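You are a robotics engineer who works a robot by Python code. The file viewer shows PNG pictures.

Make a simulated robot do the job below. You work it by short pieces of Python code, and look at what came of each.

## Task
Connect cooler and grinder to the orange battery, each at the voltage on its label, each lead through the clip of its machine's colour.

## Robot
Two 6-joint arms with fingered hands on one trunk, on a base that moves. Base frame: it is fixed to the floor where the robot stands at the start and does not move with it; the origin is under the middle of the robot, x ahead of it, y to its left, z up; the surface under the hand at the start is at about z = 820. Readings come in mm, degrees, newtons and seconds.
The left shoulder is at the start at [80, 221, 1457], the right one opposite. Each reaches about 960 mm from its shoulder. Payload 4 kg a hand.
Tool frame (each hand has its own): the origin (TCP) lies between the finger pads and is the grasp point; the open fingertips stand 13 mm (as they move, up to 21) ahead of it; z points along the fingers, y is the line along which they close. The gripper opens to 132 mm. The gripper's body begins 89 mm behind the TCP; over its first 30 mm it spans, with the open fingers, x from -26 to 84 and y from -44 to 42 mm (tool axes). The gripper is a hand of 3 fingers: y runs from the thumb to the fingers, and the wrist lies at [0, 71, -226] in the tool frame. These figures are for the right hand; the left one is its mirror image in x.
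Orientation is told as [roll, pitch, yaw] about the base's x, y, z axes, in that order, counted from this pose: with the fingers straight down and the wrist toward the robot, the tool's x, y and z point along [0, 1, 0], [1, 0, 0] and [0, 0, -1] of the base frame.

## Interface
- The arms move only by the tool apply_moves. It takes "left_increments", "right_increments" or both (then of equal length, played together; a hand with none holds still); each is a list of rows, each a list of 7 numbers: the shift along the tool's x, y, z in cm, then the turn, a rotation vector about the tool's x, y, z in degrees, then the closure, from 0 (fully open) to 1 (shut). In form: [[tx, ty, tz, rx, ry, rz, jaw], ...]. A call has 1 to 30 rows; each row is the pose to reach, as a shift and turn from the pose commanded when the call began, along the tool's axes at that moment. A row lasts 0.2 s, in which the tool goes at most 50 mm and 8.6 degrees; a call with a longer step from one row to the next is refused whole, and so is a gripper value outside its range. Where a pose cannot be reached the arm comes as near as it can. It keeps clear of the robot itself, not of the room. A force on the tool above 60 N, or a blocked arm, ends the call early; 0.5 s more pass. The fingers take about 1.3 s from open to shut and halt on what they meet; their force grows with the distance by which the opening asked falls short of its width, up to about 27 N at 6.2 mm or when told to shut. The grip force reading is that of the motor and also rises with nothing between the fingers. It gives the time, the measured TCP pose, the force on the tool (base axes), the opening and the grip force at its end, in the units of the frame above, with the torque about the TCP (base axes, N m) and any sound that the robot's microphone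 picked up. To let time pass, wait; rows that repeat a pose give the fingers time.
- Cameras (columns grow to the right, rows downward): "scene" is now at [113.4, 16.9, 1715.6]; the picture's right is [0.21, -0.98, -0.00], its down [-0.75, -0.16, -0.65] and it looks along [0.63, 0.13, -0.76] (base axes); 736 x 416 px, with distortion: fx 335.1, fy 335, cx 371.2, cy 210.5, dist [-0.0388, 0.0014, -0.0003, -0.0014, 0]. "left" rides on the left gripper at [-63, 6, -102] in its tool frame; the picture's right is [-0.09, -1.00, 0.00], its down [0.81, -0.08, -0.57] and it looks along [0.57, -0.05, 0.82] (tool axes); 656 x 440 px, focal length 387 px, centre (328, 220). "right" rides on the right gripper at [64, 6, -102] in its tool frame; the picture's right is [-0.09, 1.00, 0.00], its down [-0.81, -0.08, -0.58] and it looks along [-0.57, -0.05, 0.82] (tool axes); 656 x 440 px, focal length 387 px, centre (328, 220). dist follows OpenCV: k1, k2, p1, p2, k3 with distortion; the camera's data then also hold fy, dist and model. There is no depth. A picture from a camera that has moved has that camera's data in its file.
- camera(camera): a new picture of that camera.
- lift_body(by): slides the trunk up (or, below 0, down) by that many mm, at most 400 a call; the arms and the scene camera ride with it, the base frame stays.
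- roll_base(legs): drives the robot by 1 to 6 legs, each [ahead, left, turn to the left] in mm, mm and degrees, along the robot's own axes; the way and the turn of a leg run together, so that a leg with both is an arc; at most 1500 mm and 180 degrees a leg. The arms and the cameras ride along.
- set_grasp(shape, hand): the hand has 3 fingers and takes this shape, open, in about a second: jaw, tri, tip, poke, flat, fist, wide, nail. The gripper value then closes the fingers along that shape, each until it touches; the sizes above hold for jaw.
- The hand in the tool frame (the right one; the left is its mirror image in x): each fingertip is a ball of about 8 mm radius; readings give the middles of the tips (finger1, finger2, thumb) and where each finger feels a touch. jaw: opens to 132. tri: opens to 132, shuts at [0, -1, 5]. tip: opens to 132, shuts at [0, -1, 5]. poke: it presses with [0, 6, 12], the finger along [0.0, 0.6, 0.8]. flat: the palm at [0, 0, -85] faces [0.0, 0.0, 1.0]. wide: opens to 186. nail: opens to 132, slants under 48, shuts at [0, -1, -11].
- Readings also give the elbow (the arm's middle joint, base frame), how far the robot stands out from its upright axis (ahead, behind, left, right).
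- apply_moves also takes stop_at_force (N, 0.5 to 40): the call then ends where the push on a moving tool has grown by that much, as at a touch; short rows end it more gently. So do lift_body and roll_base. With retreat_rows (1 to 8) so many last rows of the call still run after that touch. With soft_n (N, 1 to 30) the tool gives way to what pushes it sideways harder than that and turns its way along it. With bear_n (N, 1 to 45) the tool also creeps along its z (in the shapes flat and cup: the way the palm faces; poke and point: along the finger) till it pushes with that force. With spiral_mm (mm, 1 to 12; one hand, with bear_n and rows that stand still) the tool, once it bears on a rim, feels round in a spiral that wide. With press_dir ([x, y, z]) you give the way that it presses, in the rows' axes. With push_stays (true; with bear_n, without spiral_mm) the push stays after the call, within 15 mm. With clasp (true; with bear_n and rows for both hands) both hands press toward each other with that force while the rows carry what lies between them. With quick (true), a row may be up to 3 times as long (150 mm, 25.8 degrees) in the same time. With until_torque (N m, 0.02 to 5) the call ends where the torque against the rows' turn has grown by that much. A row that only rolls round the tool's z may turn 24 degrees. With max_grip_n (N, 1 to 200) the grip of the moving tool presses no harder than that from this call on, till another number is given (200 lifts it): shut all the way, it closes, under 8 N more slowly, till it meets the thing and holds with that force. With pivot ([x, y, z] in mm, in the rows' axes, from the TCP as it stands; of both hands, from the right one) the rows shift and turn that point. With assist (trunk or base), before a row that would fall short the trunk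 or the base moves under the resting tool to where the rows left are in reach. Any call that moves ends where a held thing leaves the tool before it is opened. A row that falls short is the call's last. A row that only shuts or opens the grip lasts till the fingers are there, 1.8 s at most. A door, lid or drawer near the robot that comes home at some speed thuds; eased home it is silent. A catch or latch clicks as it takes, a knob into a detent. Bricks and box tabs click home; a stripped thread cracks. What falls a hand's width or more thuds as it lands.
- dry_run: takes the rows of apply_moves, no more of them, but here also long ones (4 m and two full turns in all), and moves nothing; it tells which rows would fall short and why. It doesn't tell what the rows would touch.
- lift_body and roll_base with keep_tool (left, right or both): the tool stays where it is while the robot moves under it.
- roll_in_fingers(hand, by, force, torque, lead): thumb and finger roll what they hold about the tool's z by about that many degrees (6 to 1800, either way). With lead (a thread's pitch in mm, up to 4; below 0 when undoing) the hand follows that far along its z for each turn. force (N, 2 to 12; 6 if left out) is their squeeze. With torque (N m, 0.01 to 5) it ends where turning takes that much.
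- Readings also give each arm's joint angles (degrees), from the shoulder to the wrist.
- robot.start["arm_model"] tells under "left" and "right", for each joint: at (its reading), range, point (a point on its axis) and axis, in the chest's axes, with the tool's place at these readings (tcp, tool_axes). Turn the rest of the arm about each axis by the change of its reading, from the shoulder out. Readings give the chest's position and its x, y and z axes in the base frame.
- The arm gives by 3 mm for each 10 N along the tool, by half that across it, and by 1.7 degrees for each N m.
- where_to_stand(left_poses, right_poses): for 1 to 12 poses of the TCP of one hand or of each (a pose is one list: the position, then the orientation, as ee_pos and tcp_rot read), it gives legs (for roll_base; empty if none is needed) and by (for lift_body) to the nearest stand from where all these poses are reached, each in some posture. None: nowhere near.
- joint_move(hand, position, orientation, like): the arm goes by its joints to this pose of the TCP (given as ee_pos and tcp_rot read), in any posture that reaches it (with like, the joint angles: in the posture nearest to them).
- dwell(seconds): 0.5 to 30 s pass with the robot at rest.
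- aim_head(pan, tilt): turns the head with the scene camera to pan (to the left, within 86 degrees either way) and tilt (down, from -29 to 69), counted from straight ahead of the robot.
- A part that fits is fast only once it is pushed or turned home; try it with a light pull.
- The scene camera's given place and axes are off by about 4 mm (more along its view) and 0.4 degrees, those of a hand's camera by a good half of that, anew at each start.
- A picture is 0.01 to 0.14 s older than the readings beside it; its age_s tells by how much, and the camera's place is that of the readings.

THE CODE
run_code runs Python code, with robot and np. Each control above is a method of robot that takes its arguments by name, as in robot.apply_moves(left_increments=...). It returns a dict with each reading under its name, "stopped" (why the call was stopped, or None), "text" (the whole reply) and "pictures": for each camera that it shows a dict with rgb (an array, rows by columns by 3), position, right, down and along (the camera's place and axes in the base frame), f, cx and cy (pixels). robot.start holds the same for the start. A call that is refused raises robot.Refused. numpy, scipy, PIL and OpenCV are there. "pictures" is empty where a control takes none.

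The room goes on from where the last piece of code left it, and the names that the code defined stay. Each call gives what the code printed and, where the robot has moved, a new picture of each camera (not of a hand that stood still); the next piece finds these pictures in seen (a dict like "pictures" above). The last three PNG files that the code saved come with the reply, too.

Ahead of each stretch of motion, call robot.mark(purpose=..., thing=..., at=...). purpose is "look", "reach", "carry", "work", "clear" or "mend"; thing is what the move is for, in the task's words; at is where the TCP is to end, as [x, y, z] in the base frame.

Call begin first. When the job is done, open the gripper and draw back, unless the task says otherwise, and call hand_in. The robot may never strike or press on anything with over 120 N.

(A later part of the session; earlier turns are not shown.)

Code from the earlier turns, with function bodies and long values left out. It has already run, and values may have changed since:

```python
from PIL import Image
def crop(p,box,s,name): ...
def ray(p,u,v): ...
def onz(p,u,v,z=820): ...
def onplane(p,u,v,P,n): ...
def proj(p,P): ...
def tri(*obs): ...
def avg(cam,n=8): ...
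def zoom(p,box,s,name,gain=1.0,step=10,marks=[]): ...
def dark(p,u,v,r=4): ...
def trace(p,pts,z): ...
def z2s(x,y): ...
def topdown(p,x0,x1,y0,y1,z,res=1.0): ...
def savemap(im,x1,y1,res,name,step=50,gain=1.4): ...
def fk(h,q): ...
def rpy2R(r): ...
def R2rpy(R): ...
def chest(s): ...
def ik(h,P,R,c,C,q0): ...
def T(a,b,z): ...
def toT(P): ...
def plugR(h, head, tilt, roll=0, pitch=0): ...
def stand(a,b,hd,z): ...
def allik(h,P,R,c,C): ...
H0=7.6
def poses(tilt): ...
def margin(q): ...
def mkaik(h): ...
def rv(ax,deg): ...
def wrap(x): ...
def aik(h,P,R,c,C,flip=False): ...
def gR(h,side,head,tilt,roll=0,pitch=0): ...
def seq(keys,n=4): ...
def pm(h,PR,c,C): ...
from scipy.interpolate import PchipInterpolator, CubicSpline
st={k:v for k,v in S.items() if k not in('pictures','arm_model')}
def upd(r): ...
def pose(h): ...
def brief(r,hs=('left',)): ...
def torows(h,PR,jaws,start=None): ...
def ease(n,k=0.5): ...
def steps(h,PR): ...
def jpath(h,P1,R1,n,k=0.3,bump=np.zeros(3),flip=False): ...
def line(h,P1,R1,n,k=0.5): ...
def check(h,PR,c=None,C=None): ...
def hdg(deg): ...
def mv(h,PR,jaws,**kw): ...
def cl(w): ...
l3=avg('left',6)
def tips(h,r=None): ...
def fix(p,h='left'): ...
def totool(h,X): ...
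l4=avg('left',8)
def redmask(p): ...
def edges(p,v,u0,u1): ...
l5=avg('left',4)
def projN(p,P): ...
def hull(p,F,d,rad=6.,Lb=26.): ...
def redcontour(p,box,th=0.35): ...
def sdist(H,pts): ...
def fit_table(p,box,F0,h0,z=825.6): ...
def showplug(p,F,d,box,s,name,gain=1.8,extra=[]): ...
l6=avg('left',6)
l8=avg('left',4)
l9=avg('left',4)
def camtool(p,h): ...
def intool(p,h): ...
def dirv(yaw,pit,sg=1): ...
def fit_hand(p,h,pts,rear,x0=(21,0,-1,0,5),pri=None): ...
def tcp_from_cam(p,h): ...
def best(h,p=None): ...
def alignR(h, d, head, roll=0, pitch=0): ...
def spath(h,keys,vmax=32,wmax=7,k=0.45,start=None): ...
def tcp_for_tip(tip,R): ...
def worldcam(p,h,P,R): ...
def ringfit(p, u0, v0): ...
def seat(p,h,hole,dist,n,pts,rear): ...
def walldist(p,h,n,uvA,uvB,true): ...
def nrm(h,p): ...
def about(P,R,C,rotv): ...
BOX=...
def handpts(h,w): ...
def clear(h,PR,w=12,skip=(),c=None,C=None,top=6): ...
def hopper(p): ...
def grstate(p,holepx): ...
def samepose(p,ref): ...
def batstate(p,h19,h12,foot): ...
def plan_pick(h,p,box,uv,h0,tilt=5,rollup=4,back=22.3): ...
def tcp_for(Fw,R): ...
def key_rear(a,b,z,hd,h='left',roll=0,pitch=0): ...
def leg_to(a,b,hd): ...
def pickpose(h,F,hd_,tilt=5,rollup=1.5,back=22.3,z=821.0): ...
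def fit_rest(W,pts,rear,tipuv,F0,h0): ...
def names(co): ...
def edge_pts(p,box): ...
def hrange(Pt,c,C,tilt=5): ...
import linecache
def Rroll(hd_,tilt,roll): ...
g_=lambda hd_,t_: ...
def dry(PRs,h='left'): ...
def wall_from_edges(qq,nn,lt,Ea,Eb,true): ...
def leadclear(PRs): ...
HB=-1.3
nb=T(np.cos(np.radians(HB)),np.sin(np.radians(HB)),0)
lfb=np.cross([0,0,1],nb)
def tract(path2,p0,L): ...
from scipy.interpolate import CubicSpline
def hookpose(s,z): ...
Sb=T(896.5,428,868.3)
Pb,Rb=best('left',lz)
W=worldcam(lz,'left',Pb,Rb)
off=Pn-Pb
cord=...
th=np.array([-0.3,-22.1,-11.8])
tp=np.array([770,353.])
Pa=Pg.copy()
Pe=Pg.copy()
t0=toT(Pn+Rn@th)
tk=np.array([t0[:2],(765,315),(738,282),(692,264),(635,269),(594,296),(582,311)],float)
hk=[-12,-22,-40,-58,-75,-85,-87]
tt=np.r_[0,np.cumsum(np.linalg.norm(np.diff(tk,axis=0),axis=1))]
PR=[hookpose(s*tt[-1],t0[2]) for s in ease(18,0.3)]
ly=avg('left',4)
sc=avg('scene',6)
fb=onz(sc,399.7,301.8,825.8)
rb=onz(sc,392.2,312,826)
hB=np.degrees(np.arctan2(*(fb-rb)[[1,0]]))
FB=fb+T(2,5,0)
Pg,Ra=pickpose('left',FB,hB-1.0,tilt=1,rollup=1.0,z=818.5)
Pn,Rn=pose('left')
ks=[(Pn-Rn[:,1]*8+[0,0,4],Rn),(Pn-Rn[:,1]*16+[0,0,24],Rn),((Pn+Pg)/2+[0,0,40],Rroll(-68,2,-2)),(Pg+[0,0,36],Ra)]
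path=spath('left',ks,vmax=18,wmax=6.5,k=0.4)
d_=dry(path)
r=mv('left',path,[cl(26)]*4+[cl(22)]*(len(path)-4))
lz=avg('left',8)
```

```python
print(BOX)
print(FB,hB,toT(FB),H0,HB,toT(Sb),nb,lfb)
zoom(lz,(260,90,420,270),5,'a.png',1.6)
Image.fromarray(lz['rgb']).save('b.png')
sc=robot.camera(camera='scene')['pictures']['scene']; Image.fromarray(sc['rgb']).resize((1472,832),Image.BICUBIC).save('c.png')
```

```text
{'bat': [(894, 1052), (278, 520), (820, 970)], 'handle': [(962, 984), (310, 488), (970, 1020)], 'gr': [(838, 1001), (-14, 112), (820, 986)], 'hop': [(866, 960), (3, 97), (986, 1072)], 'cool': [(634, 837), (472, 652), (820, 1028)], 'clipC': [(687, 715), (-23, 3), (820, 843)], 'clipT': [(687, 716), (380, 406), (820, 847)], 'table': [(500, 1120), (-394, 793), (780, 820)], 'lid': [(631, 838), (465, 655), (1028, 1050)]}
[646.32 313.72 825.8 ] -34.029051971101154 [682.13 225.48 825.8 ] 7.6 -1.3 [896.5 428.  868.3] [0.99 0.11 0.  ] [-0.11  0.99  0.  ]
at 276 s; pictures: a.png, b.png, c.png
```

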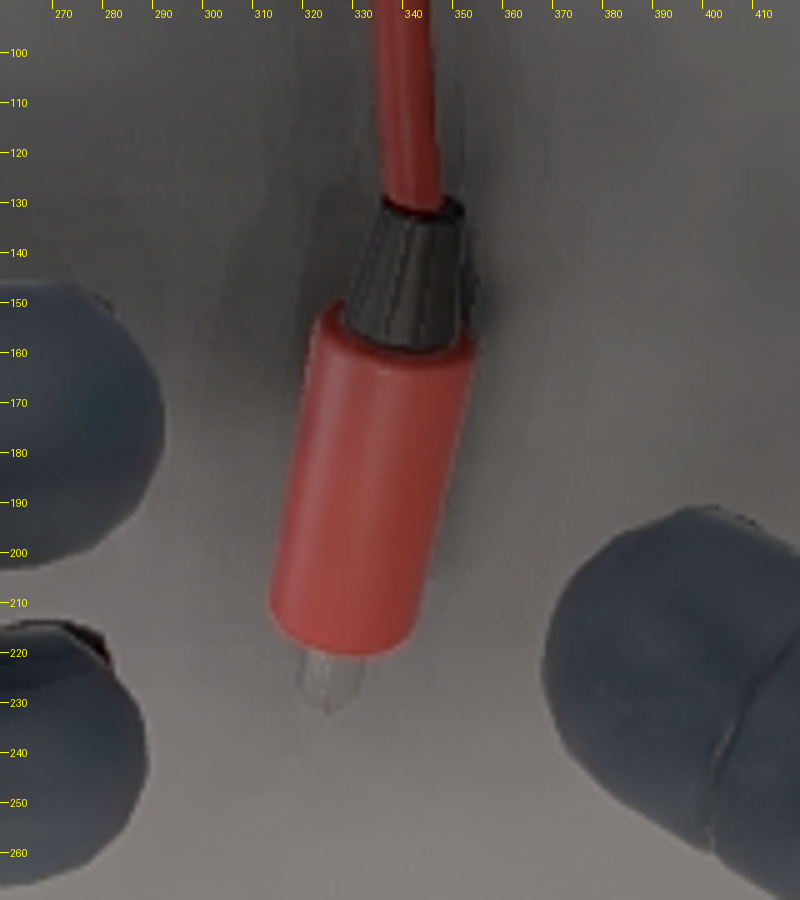

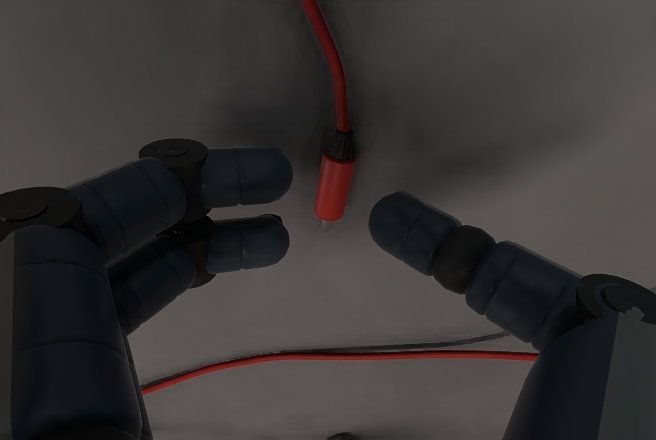

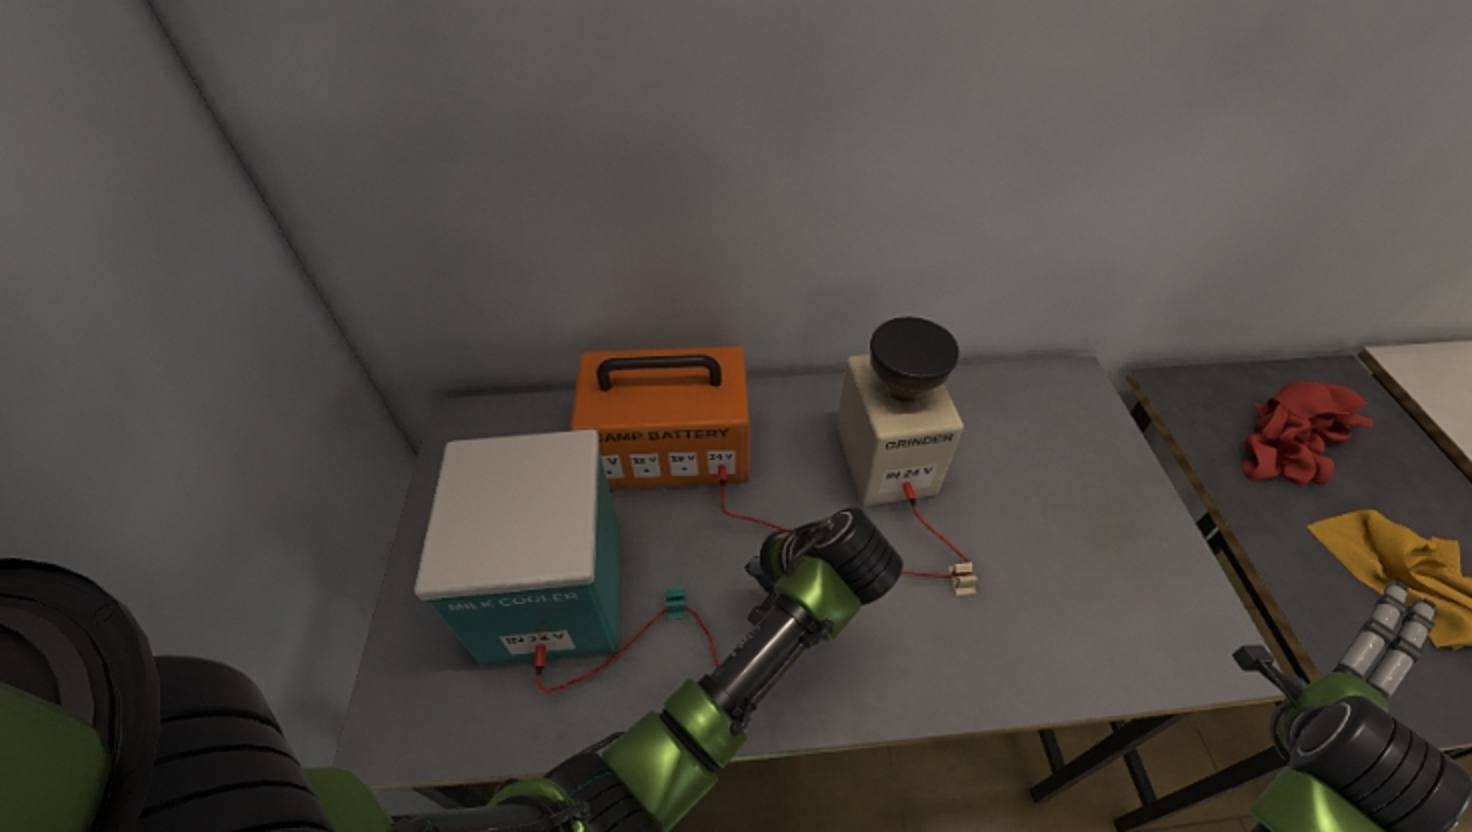

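```python
P,R=best('left',lz); W=worldcam(lz,'left',P,R)
pts=np.array([(322.3,157),(319,175),(315.8,195),(313.4,209),(316,215.5),(322,219),(330,220.6),(337,219.5),(341.5,215.5),(344,206),(347.5,190),(351,174),(354.5,159)])
FB,dB=fit_rest(W,pts,(343,129.5),(325,232),FB,hB)
hB=np.degrees(np.arctan2(dB[1],dB[0]))
print(st['left_fingertips'],st['left_width'],st['right_fingertips'],st['right_width'])
print({k:v for k,v in st.items() if 'shape' in k or 'grasp' in k})
print(robot.start['text'][:3000])
rp=robot.camera(camera='right')['pictures']['right']; zoom(rp,(0,0,656,440),2,'a.png',1.5,step=50)
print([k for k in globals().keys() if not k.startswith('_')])
```

```text
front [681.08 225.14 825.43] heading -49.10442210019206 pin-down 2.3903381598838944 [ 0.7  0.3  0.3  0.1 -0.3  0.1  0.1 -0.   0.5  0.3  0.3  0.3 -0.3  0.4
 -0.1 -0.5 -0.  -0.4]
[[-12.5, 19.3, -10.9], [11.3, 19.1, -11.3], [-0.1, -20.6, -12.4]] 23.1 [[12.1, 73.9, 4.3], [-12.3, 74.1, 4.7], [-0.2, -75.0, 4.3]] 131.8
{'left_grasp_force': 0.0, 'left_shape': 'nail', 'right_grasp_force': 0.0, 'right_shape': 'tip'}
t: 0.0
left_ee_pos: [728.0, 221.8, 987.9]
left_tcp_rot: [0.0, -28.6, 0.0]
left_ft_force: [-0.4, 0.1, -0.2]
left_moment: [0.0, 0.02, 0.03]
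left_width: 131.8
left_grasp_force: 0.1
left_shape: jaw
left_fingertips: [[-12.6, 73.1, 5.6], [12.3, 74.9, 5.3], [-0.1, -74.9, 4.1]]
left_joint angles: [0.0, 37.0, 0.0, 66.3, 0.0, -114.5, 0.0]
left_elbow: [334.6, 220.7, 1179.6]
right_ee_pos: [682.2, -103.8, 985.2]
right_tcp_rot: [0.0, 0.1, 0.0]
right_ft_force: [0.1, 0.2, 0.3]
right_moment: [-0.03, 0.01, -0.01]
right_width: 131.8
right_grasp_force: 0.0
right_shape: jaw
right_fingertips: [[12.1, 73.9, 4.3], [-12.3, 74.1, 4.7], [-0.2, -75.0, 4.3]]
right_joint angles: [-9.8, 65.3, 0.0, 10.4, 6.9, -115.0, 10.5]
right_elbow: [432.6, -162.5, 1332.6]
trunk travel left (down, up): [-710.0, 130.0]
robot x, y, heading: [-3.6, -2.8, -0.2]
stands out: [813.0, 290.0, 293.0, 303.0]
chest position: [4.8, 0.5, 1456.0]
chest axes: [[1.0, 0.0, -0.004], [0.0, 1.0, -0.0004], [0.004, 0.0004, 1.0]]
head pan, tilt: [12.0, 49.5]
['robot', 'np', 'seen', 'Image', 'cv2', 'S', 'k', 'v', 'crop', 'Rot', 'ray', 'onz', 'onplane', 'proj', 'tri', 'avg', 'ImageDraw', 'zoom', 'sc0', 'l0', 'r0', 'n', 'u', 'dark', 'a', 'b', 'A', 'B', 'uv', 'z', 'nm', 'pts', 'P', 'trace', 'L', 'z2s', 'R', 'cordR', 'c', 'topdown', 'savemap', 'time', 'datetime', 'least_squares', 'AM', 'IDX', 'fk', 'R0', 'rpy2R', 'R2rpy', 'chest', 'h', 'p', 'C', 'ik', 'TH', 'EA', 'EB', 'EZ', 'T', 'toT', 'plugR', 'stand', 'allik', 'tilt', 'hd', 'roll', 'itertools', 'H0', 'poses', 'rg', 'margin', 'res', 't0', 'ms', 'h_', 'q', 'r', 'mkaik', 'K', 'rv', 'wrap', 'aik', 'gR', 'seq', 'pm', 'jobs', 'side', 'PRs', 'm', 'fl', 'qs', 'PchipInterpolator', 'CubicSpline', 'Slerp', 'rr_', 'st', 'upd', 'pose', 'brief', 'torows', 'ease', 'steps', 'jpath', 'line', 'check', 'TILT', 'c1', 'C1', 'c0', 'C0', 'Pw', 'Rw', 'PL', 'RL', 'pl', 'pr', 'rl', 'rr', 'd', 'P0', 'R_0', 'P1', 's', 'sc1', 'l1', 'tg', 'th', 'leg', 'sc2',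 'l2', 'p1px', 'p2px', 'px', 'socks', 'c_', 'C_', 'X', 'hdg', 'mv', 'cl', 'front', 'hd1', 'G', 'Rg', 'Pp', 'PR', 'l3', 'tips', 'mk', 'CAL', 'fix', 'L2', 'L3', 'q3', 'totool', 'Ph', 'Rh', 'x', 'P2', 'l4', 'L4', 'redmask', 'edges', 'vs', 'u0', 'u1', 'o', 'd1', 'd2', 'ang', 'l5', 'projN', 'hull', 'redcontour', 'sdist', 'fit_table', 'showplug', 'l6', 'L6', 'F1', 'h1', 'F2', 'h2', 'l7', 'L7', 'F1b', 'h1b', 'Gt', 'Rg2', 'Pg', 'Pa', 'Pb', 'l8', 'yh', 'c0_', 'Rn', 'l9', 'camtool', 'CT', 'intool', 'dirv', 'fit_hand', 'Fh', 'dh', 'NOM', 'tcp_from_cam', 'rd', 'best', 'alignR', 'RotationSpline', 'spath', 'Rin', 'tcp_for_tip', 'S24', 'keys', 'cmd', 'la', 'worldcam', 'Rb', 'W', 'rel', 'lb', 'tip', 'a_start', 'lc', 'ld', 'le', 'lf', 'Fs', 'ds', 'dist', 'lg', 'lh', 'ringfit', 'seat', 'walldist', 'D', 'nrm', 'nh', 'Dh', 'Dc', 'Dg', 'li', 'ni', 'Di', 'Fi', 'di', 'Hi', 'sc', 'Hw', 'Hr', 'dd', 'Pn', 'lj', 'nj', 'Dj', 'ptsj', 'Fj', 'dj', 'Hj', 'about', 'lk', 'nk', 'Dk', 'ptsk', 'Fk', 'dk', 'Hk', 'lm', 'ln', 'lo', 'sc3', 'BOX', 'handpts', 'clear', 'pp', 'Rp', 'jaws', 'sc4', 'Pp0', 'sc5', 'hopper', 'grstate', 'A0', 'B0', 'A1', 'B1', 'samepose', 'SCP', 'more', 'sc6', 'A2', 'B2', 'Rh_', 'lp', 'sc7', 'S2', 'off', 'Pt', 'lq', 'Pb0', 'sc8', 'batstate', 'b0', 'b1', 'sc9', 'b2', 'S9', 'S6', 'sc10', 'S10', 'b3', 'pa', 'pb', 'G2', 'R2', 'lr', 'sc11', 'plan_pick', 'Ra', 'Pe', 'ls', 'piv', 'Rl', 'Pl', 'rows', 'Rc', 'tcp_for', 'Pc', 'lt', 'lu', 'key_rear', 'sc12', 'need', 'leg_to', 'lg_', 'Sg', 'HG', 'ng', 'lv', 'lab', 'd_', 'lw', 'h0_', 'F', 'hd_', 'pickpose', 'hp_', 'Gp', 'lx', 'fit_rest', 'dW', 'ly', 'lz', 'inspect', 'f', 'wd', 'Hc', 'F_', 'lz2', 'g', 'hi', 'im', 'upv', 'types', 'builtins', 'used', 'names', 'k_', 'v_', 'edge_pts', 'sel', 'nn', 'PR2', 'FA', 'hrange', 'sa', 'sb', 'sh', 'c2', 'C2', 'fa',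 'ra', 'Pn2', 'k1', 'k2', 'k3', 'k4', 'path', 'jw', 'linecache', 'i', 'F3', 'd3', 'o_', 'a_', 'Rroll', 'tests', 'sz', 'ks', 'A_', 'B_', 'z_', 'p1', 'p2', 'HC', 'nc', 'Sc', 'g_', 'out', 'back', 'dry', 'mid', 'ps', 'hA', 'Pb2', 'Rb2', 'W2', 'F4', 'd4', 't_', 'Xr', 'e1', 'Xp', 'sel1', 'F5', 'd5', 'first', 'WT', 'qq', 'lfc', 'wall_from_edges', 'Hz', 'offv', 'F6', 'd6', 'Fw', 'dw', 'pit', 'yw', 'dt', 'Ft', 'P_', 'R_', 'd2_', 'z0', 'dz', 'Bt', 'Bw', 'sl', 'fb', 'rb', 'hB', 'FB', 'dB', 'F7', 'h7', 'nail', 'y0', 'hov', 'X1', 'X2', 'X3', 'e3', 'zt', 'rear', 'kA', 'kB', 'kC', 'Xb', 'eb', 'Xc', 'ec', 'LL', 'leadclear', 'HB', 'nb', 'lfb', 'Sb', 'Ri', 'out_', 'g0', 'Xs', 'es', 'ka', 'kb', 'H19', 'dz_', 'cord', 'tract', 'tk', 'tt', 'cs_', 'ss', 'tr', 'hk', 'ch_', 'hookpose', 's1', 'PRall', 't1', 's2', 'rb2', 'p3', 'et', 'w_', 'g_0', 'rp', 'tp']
at 276 s; pictures: a.png
```

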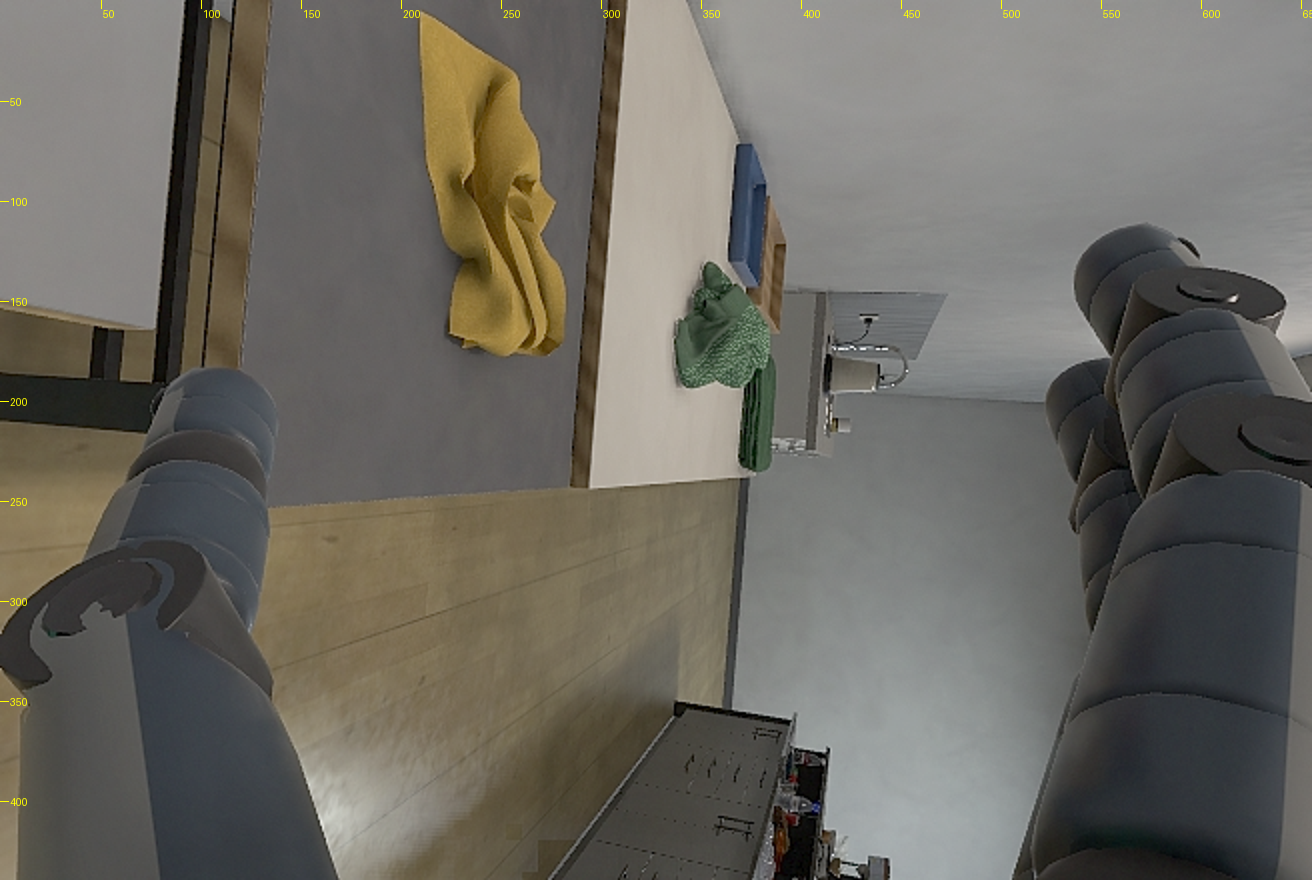

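```python
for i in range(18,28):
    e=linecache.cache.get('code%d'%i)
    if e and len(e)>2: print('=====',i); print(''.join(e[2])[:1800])
Image.fromarray(np.vstack([np.hstack([l3['rgb'],l4['rgb']]),np.hstack([l5['rgb'],l6['rgb']])])).save('a.png')
```

```text
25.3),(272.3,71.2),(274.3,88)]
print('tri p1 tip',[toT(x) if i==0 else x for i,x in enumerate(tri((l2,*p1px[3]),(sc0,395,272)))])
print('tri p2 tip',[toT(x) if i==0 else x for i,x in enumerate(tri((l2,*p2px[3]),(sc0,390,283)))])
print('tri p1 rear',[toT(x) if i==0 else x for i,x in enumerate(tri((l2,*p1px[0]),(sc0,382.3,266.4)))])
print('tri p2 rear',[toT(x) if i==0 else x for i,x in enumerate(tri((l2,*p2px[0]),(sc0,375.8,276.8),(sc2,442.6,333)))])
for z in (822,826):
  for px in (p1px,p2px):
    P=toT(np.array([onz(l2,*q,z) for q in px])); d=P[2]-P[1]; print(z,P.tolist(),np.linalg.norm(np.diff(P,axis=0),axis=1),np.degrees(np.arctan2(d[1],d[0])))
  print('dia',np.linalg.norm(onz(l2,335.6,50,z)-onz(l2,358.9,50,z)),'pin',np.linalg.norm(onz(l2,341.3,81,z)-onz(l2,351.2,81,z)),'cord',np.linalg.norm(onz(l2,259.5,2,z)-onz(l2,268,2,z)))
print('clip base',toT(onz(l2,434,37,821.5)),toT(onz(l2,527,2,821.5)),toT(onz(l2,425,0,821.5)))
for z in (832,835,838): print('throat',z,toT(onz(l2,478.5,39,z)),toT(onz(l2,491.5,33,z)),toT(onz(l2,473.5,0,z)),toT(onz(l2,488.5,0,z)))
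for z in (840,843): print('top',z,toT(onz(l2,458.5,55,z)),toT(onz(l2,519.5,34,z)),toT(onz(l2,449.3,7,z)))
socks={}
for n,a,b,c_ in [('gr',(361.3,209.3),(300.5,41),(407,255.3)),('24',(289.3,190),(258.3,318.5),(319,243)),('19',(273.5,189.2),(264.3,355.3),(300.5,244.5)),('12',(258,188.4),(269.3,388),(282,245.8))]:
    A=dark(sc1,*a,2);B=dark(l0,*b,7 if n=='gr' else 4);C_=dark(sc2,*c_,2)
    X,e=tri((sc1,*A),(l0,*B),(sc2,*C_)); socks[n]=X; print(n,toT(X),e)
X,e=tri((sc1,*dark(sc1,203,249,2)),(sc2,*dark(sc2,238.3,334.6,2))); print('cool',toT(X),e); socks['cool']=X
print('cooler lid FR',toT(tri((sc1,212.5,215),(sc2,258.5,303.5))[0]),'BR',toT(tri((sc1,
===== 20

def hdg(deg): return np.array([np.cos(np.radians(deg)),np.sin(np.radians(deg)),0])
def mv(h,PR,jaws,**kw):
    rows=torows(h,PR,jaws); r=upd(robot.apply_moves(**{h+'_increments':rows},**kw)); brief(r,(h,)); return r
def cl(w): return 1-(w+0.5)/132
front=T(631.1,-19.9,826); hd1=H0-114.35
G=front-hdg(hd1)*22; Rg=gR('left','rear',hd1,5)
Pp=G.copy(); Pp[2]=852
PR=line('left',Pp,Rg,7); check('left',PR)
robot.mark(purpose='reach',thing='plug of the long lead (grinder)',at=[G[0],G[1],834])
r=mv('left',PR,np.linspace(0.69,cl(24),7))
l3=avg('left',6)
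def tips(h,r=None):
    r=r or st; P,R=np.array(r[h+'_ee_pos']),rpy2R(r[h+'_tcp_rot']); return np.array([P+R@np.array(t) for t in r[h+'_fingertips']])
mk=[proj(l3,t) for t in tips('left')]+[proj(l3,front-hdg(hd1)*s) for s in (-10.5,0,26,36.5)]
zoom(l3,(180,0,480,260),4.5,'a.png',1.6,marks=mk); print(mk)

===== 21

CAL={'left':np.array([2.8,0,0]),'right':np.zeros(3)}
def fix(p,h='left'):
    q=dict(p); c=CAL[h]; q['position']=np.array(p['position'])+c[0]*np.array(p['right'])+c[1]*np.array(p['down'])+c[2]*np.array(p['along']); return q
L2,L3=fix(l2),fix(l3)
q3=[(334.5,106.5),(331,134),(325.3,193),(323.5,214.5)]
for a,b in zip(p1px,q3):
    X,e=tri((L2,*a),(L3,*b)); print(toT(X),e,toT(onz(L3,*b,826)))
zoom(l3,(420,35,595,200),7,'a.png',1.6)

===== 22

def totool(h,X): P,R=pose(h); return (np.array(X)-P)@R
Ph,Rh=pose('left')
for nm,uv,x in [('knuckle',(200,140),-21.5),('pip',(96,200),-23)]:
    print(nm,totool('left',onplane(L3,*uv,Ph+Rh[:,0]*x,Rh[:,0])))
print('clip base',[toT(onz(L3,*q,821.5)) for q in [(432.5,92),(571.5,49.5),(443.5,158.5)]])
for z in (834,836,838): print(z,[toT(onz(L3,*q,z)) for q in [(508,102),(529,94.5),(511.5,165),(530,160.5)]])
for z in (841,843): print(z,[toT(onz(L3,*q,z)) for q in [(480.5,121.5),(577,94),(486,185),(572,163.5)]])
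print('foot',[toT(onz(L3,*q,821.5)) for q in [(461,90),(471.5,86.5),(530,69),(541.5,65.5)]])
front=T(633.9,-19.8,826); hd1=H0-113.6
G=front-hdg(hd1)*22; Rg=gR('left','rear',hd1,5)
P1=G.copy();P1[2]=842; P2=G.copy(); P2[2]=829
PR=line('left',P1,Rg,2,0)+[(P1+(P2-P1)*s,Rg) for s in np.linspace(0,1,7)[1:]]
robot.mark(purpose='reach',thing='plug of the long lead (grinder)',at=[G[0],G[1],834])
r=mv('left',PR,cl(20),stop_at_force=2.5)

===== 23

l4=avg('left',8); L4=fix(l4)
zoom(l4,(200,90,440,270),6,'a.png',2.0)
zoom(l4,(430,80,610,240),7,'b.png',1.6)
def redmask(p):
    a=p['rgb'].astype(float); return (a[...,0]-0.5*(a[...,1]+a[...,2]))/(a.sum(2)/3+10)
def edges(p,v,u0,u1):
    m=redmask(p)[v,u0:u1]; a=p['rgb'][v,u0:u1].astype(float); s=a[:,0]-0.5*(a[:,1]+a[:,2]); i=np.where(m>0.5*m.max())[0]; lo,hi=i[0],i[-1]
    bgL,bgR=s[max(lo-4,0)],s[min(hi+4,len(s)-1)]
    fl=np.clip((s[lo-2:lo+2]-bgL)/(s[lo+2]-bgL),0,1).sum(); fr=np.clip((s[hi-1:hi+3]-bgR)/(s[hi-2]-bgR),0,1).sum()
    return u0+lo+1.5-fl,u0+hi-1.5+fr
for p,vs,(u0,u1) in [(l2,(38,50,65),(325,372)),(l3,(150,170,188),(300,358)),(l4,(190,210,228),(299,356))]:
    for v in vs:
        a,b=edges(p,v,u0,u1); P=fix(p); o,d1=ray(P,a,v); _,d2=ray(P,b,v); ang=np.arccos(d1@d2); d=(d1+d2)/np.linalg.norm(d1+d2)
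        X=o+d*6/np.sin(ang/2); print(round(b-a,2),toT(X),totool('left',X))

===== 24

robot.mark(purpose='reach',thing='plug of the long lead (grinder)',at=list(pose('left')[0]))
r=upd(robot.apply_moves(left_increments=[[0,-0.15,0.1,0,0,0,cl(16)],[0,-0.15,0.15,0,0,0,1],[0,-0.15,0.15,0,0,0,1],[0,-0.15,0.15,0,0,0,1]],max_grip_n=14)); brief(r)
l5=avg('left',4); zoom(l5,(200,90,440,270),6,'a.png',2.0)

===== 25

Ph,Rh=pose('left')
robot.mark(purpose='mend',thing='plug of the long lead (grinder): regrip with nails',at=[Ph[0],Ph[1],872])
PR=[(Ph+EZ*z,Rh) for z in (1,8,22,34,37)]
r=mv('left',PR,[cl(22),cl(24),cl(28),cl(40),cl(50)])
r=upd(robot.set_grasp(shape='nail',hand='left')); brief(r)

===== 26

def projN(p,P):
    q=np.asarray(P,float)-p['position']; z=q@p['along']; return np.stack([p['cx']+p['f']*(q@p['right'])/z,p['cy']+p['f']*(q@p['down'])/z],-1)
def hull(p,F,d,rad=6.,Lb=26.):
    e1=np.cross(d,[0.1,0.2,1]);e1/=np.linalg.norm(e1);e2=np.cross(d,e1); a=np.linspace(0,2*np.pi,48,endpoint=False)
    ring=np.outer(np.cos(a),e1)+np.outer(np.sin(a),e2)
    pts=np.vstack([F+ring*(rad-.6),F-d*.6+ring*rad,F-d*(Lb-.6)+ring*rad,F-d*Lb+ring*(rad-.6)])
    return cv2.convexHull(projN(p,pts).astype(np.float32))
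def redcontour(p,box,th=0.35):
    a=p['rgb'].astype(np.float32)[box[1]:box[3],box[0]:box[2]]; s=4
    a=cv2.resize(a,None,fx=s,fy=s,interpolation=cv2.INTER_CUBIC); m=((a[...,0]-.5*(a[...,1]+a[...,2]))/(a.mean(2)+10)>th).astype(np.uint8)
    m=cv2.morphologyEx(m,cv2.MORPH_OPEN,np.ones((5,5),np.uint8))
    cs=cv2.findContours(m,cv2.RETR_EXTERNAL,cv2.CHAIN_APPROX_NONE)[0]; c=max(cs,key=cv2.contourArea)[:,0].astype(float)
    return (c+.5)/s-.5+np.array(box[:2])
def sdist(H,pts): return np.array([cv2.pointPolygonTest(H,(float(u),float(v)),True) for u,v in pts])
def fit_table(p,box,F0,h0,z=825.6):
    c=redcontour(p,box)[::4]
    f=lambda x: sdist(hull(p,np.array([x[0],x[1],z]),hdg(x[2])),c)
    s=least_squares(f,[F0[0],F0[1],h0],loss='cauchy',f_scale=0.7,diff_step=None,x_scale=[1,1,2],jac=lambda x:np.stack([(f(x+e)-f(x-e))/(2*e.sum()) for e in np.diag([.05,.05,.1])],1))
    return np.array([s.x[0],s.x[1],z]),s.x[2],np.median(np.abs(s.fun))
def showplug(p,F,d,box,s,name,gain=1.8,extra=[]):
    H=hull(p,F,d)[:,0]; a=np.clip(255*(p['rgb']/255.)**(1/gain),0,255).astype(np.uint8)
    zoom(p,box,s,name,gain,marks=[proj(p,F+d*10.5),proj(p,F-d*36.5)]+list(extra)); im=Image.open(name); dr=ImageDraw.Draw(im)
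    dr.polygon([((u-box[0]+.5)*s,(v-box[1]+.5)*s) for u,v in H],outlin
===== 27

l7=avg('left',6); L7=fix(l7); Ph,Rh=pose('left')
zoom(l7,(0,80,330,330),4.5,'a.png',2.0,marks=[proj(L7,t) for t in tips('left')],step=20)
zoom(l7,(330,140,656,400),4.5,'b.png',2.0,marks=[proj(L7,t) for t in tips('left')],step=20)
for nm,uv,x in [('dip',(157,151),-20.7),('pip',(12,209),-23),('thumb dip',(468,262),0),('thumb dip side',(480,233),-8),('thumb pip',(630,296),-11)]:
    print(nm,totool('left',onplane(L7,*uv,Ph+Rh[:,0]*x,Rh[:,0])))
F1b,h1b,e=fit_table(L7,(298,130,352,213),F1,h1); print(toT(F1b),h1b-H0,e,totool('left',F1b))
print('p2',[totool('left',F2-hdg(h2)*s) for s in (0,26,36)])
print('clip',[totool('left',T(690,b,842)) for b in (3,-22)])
at 276 s; pictures: a.png
```

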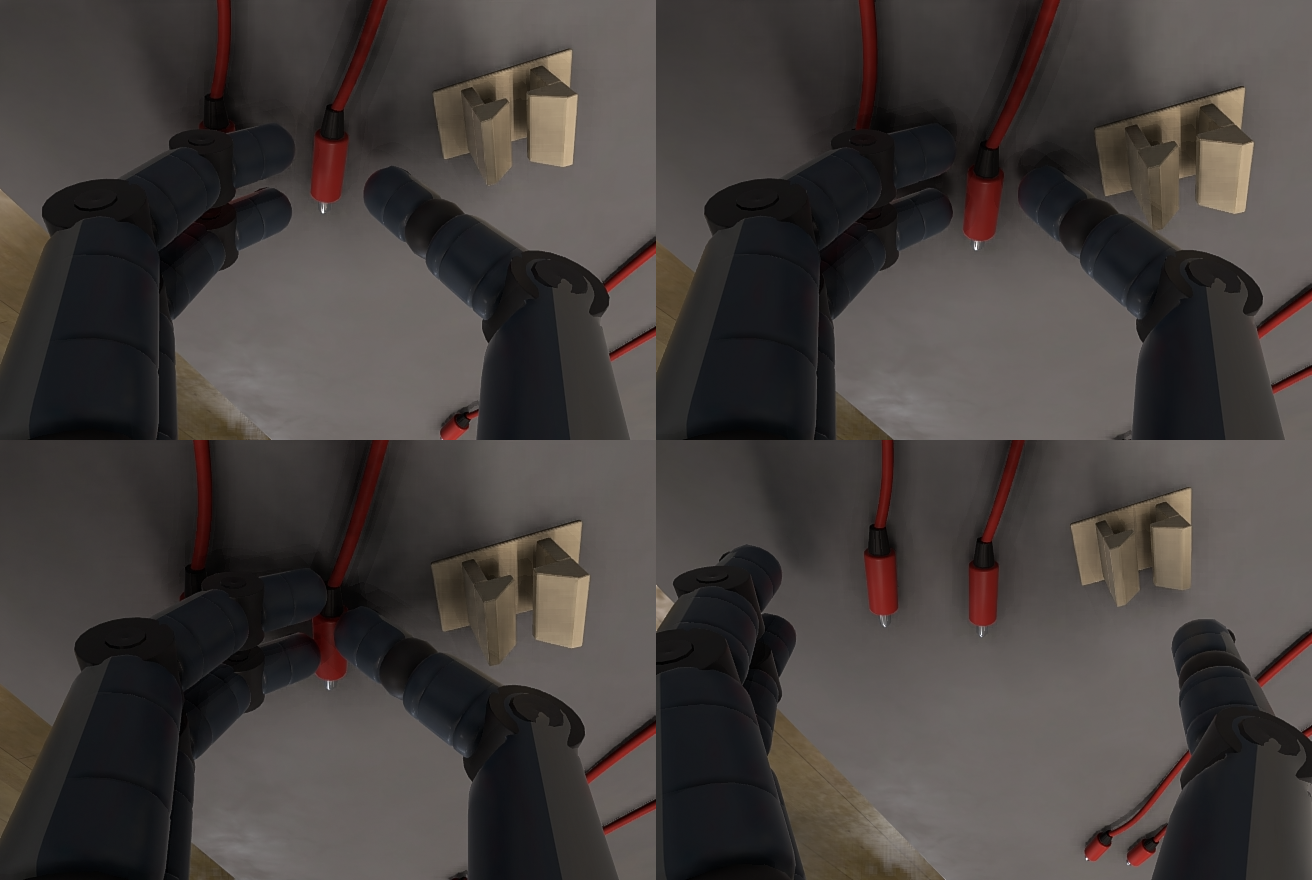

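```python
for nm,p in (('l4',l4),('l5',l5),('l8',l8),('l9',l9)):
    P_,R_=tcp_from_cam(p,'left'); print(nm,toT(P_),R2rpy(R_),'z axis',R_[:,2],'y',R_[:,1])
zoom(l5,(220,100,420,270),6,'a.png',2.2)
zoom(l4,(220,100,420,270),6,'b.png',2.2)
```

```text
l4 [641.64   1.9  837.39] [  5.16  -0.16 163.79] z axis [-0.03 -0.09 -1.  ] y [-0.96  0.28  0.  ]
l5 [642.69  -1.4  838.16] [  5.12   0.07 163.78] z axis [-0.02 -0.09 -1.  ] y [-0.96  0.28 -0.  ]
l8 [639.11  -0.45 821.41] [  5.37  -2.15 167.74] z axis [-0.06 -0.08 -0.99] y [-0.98  0.21  0.04]
l9 [637.39  -1.61 854.66] [  5.4   -2.08 167.71] z axis [-0.06 -0.08 -0.99] y [-0.98  0.21  0.04]
at 276 s; pictures: a.png, b.png
```

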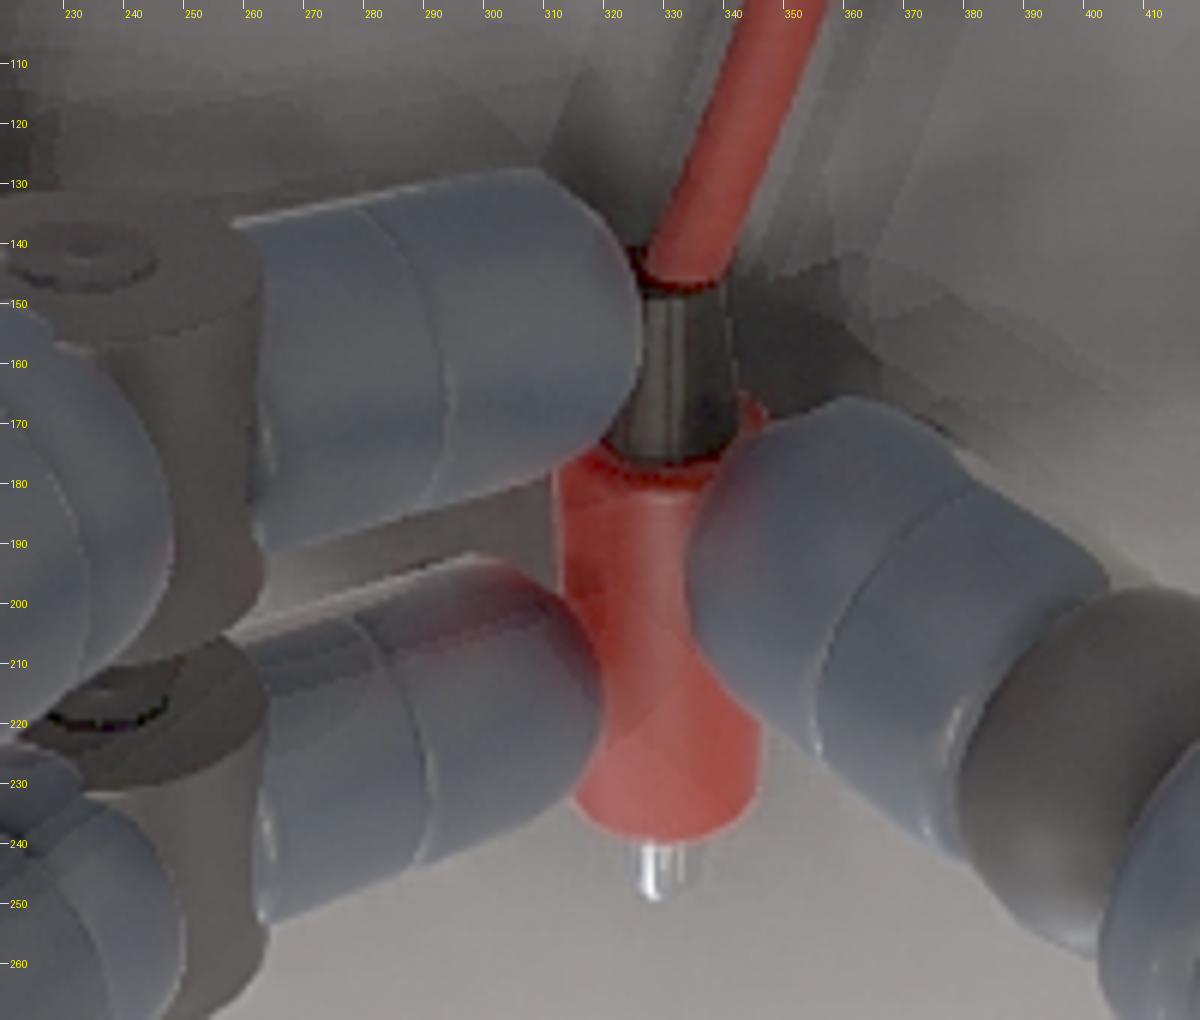

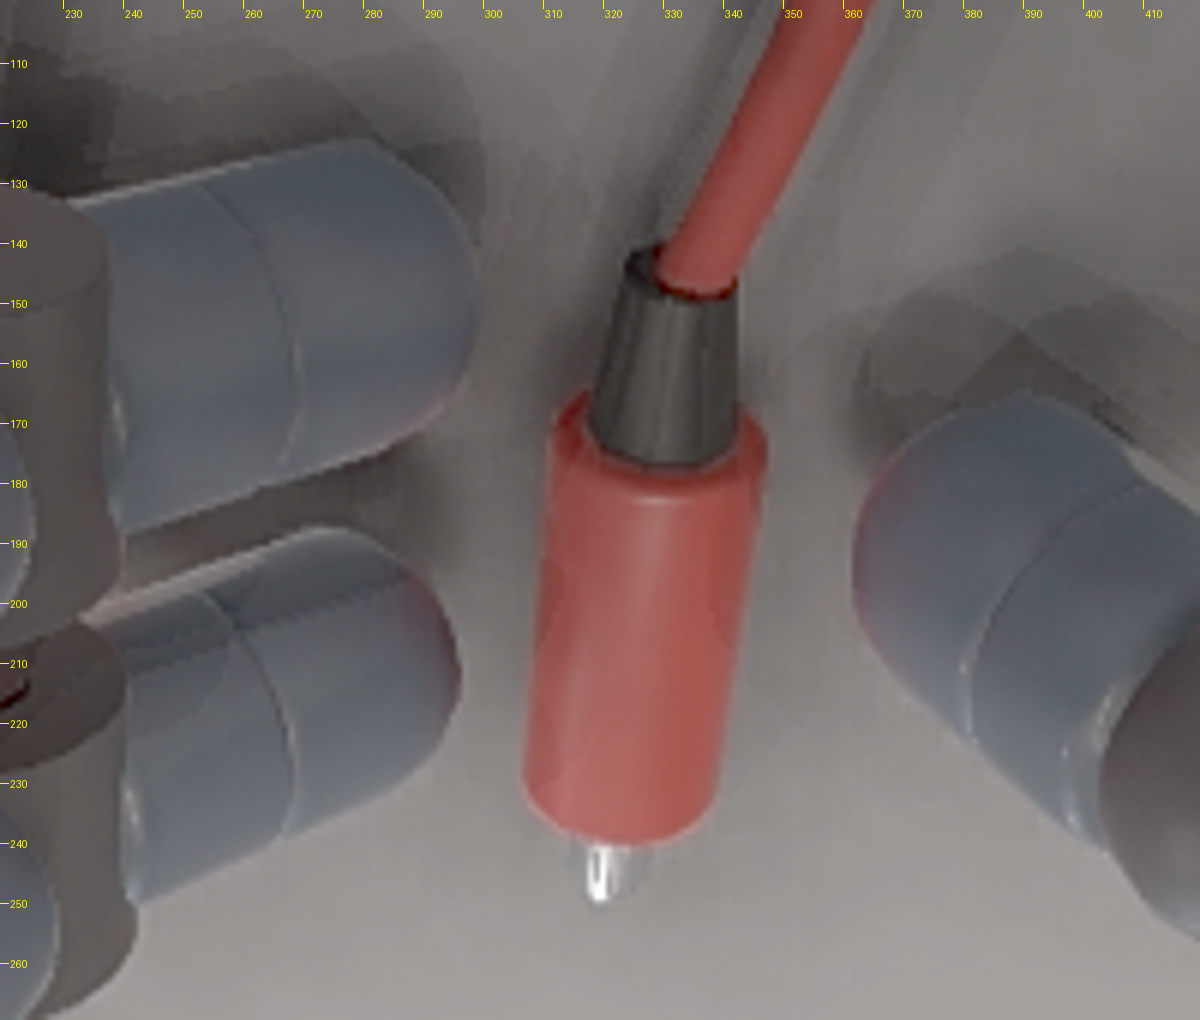

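```python
ids=[i for i in range(1,185) if 'code%d'%i in linecache.cache and 'bear_n=6' in ''.join(linecache.cache['code%d'%i][2])]
print(ids)
j=ids[-1]
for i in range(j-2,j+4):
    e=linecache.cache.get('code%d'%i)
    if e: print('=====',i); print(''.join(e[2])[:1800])
```

```text
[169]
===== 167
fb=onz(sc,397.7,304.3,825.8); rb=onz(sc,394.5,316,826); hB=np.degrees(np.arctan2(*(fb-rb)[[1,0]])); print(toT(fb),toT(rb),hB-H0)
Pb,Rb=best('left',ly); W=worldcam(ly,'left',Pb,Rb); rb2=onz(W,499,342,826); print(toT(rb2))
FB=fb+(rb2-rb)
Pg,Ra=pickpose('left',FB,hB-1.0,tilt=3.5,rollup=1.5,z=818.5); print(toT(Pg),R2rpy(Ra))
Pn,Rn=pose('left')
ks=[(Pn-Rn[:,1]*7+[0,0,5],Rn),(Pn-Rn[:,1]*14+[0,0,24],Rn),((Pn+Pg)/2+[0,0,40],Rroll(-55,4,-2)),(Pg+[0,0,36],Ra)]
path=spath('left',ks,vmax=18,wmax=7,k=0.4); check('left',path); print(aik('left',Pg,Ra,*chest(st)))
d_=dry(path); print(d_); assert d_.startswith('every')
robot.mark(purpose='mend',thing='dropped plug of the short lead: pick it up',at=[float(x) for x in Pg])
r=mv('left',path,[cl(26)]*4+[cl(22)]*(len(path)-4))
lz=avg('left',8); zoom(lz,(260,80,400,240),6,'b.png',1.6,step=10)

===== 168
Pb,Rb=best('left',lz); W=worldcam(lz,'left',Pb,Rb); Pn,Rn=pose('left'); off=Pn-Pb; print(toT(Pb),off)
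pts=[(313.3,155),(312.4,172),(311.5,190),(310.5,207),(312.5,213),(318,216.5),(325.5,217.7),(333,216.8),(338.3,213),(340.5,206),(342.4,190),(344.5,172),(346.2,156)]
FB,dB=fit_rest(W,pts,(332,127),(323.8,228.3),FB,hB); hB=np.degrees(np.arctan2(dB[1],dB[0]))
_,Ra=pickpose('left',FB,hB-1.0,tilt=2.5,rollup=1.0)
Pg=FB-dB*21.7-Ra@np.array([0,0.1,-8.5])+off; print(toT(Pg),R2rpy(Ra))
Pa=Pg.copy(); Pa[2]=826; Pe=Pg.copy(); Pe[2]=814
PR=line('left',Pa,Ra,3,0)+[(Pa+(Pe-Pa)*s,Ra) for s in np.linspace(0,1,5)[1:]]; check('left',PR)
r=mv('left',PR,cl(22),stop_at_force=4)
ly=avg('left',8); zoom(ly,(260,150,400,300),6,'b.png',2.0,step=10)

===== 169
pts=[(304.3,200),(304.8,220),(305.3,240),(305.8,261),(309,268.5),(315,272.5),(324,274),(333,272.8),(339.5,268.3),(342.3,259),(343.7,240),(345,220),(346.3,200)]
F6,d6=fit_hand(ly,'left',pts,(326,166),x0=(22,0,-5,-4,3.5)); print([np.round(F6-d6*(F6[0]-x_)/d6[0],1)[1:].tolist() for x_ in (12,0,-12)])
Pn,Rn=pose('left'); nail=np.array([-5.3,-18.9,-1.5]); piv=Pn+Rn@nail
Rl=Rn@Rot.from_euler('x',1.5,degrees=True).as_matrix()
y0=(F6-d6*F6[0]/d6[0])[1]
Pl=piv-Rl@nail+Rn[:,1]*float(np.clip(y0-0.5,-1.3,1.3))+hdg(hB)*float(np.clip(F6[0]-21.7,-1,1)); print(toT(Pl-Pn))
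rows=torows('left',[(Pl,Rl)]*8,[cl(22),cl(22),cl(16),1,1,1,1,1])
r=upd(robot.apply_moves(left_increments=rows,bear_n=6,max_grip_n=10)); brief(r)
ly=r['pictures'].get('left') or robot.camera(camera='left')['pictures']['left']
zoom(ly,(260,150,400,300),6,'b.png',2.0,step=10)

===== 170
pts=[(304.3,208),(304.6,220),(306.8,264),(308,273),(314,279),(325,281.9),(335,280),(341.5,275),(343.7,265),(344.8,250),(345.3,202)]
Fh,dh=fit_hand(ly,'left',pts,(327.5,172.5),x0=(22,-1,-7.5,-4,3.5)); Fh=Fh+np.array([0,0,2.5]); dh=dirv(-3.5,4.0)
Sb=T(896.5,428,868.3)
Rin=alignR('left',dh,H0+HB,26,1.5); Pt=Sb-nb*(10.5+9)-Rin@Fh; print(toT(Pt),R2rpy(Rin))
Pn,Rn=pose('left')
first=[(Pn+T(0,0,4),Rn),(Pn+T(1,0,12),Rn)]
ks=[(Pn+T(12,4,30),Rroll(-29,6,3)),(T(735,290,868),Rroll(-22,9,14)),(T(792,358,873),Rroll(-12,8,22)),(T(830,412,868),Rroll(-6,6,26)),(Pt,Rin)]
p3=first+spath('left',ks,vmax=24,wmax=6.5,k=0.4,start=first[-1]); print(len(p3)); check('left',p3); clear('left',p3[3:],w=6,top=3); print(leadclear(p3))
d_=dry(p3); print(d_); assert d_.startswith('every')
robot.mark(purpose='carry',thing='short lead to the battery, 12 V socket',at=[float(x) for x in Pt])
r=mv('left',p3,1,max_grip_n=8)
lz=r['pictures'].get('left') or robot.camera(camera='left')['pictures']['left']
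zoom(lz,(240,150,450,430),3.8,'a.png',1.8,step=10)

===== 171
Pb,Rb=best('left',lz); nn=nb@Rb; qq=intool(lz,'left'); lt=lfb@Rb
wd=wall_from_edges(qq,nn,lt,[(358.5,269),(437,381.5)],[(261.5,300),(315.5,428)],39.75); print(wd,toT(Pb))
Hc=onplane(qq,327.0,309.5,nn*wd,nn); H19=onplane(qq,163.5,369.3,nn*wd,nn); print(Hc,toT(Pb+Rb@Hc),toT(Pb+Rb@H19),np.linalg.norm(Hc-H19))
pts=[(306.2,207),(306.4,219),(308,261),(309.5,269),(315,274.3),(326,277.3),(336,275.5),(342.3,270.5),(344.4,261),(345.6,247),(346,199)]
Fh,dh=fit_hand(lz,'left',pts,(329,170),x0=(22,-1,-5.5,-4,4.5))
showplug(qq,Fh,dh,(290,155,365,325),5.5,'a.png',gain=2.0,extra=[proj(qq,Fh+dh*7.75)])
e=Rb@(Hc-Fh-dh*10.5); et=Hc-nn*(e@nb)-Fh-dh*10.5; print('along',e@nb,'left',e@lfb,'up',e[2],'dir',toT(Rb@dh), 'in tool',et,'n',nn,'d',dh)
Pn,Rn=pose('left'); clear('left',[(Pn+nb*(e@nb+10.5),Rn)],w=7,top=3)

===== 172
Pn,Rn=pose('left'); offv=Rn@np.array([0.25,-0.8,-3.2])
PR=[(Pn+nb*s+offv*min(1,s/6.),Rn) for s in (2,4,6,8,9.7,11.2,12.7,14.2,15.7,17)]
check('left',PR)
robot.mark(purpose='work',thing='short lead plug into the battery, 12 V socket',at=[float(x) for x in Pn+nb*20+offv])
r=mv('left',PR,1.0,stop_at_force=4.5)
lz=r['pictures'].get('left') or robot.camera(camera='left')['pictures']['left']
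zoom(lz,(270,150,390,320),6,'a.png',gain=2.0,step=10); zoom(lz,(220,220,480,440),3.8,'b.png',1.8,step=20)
at 276 s; pictures: none, as the robot has not moved
```

```python
Pb,Rb=best('left',lz); Pn,Rn=pose('left'); off=Pn-Pb; print(toT(Pb),off)
_,Ra=pickpose('left',FB,hB-1.0,tilt=1.0,rollup=1.0)
Pg=FB-dB*21.7-Ra@np.array([0,0.1,-8.5])+off; print(toT(Pg),R2rpy(Ra))
Pa=Pg.copy(); Pa[2]=826; Pe=Pg.copy(); Pe[2]=814
PR=line('left',Pa,Ra,3,0)+[(Pa+(Pe-Pa)*s,Ra) for s in np.linspace(0,1,5)[1:]]; check('left',PR)
d_=dry(PR); print(d_); assert d_.startswith('every')
robot.mark(purpose='mend',thing='dropped plug of the short lead: pick it up',at=[float(x) for x in Pg])
r=mv('left',PR,cl(22),stop_at_force=4)
ly=avg('left',8); zoom(ly,(260,150,400,300),6,'b.png',2.0,step=10)
```

```text
[663.13 241.45 853.26] [ 1.03 -0.23 -0.46]
[667.93 241.02 817.37] [   1.     -1.   -135.52]
steps [9.02 2.44] margins [18, 21, 24, 24, 25, 25, 26] qend [-31.48   9.32   0.    84.55 -38.65 -89.48 -95.31]
every row is in reach
t 278.4 stopped stopped in row 7 (left hand): the force on the tool changed by as much as was asked; the commanded pose now lies on the row's line, as far along as the tool got
left T [669.18 239.7  818.5 ] rot [0.7, -1.1, -135.4] F_T [0.09 0.69 1.7 ] M [0.04, -0.01, 0.01] w 22.2 g 0.1 q [-31.9, 9.3, 0.0, 85.7, -38.9, -90.8, -95.7] tips [[-12.5, 19.3, -10.9], [11.3, 19.1, -11.3], [-0.1, -20.6, -12.4]]
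   left_touch [None, None, [-5.0, -18.1, -1.6]]
   left joints allow a turn about the tool's z of [70.0, -40.0]
   stopped in row 7 (left hand) the force on the tool changed by as much as was asked; the commanded pose now lies on the row's line, as far along as the tool got
at 278 s; pictures: scene, left, b.png
```

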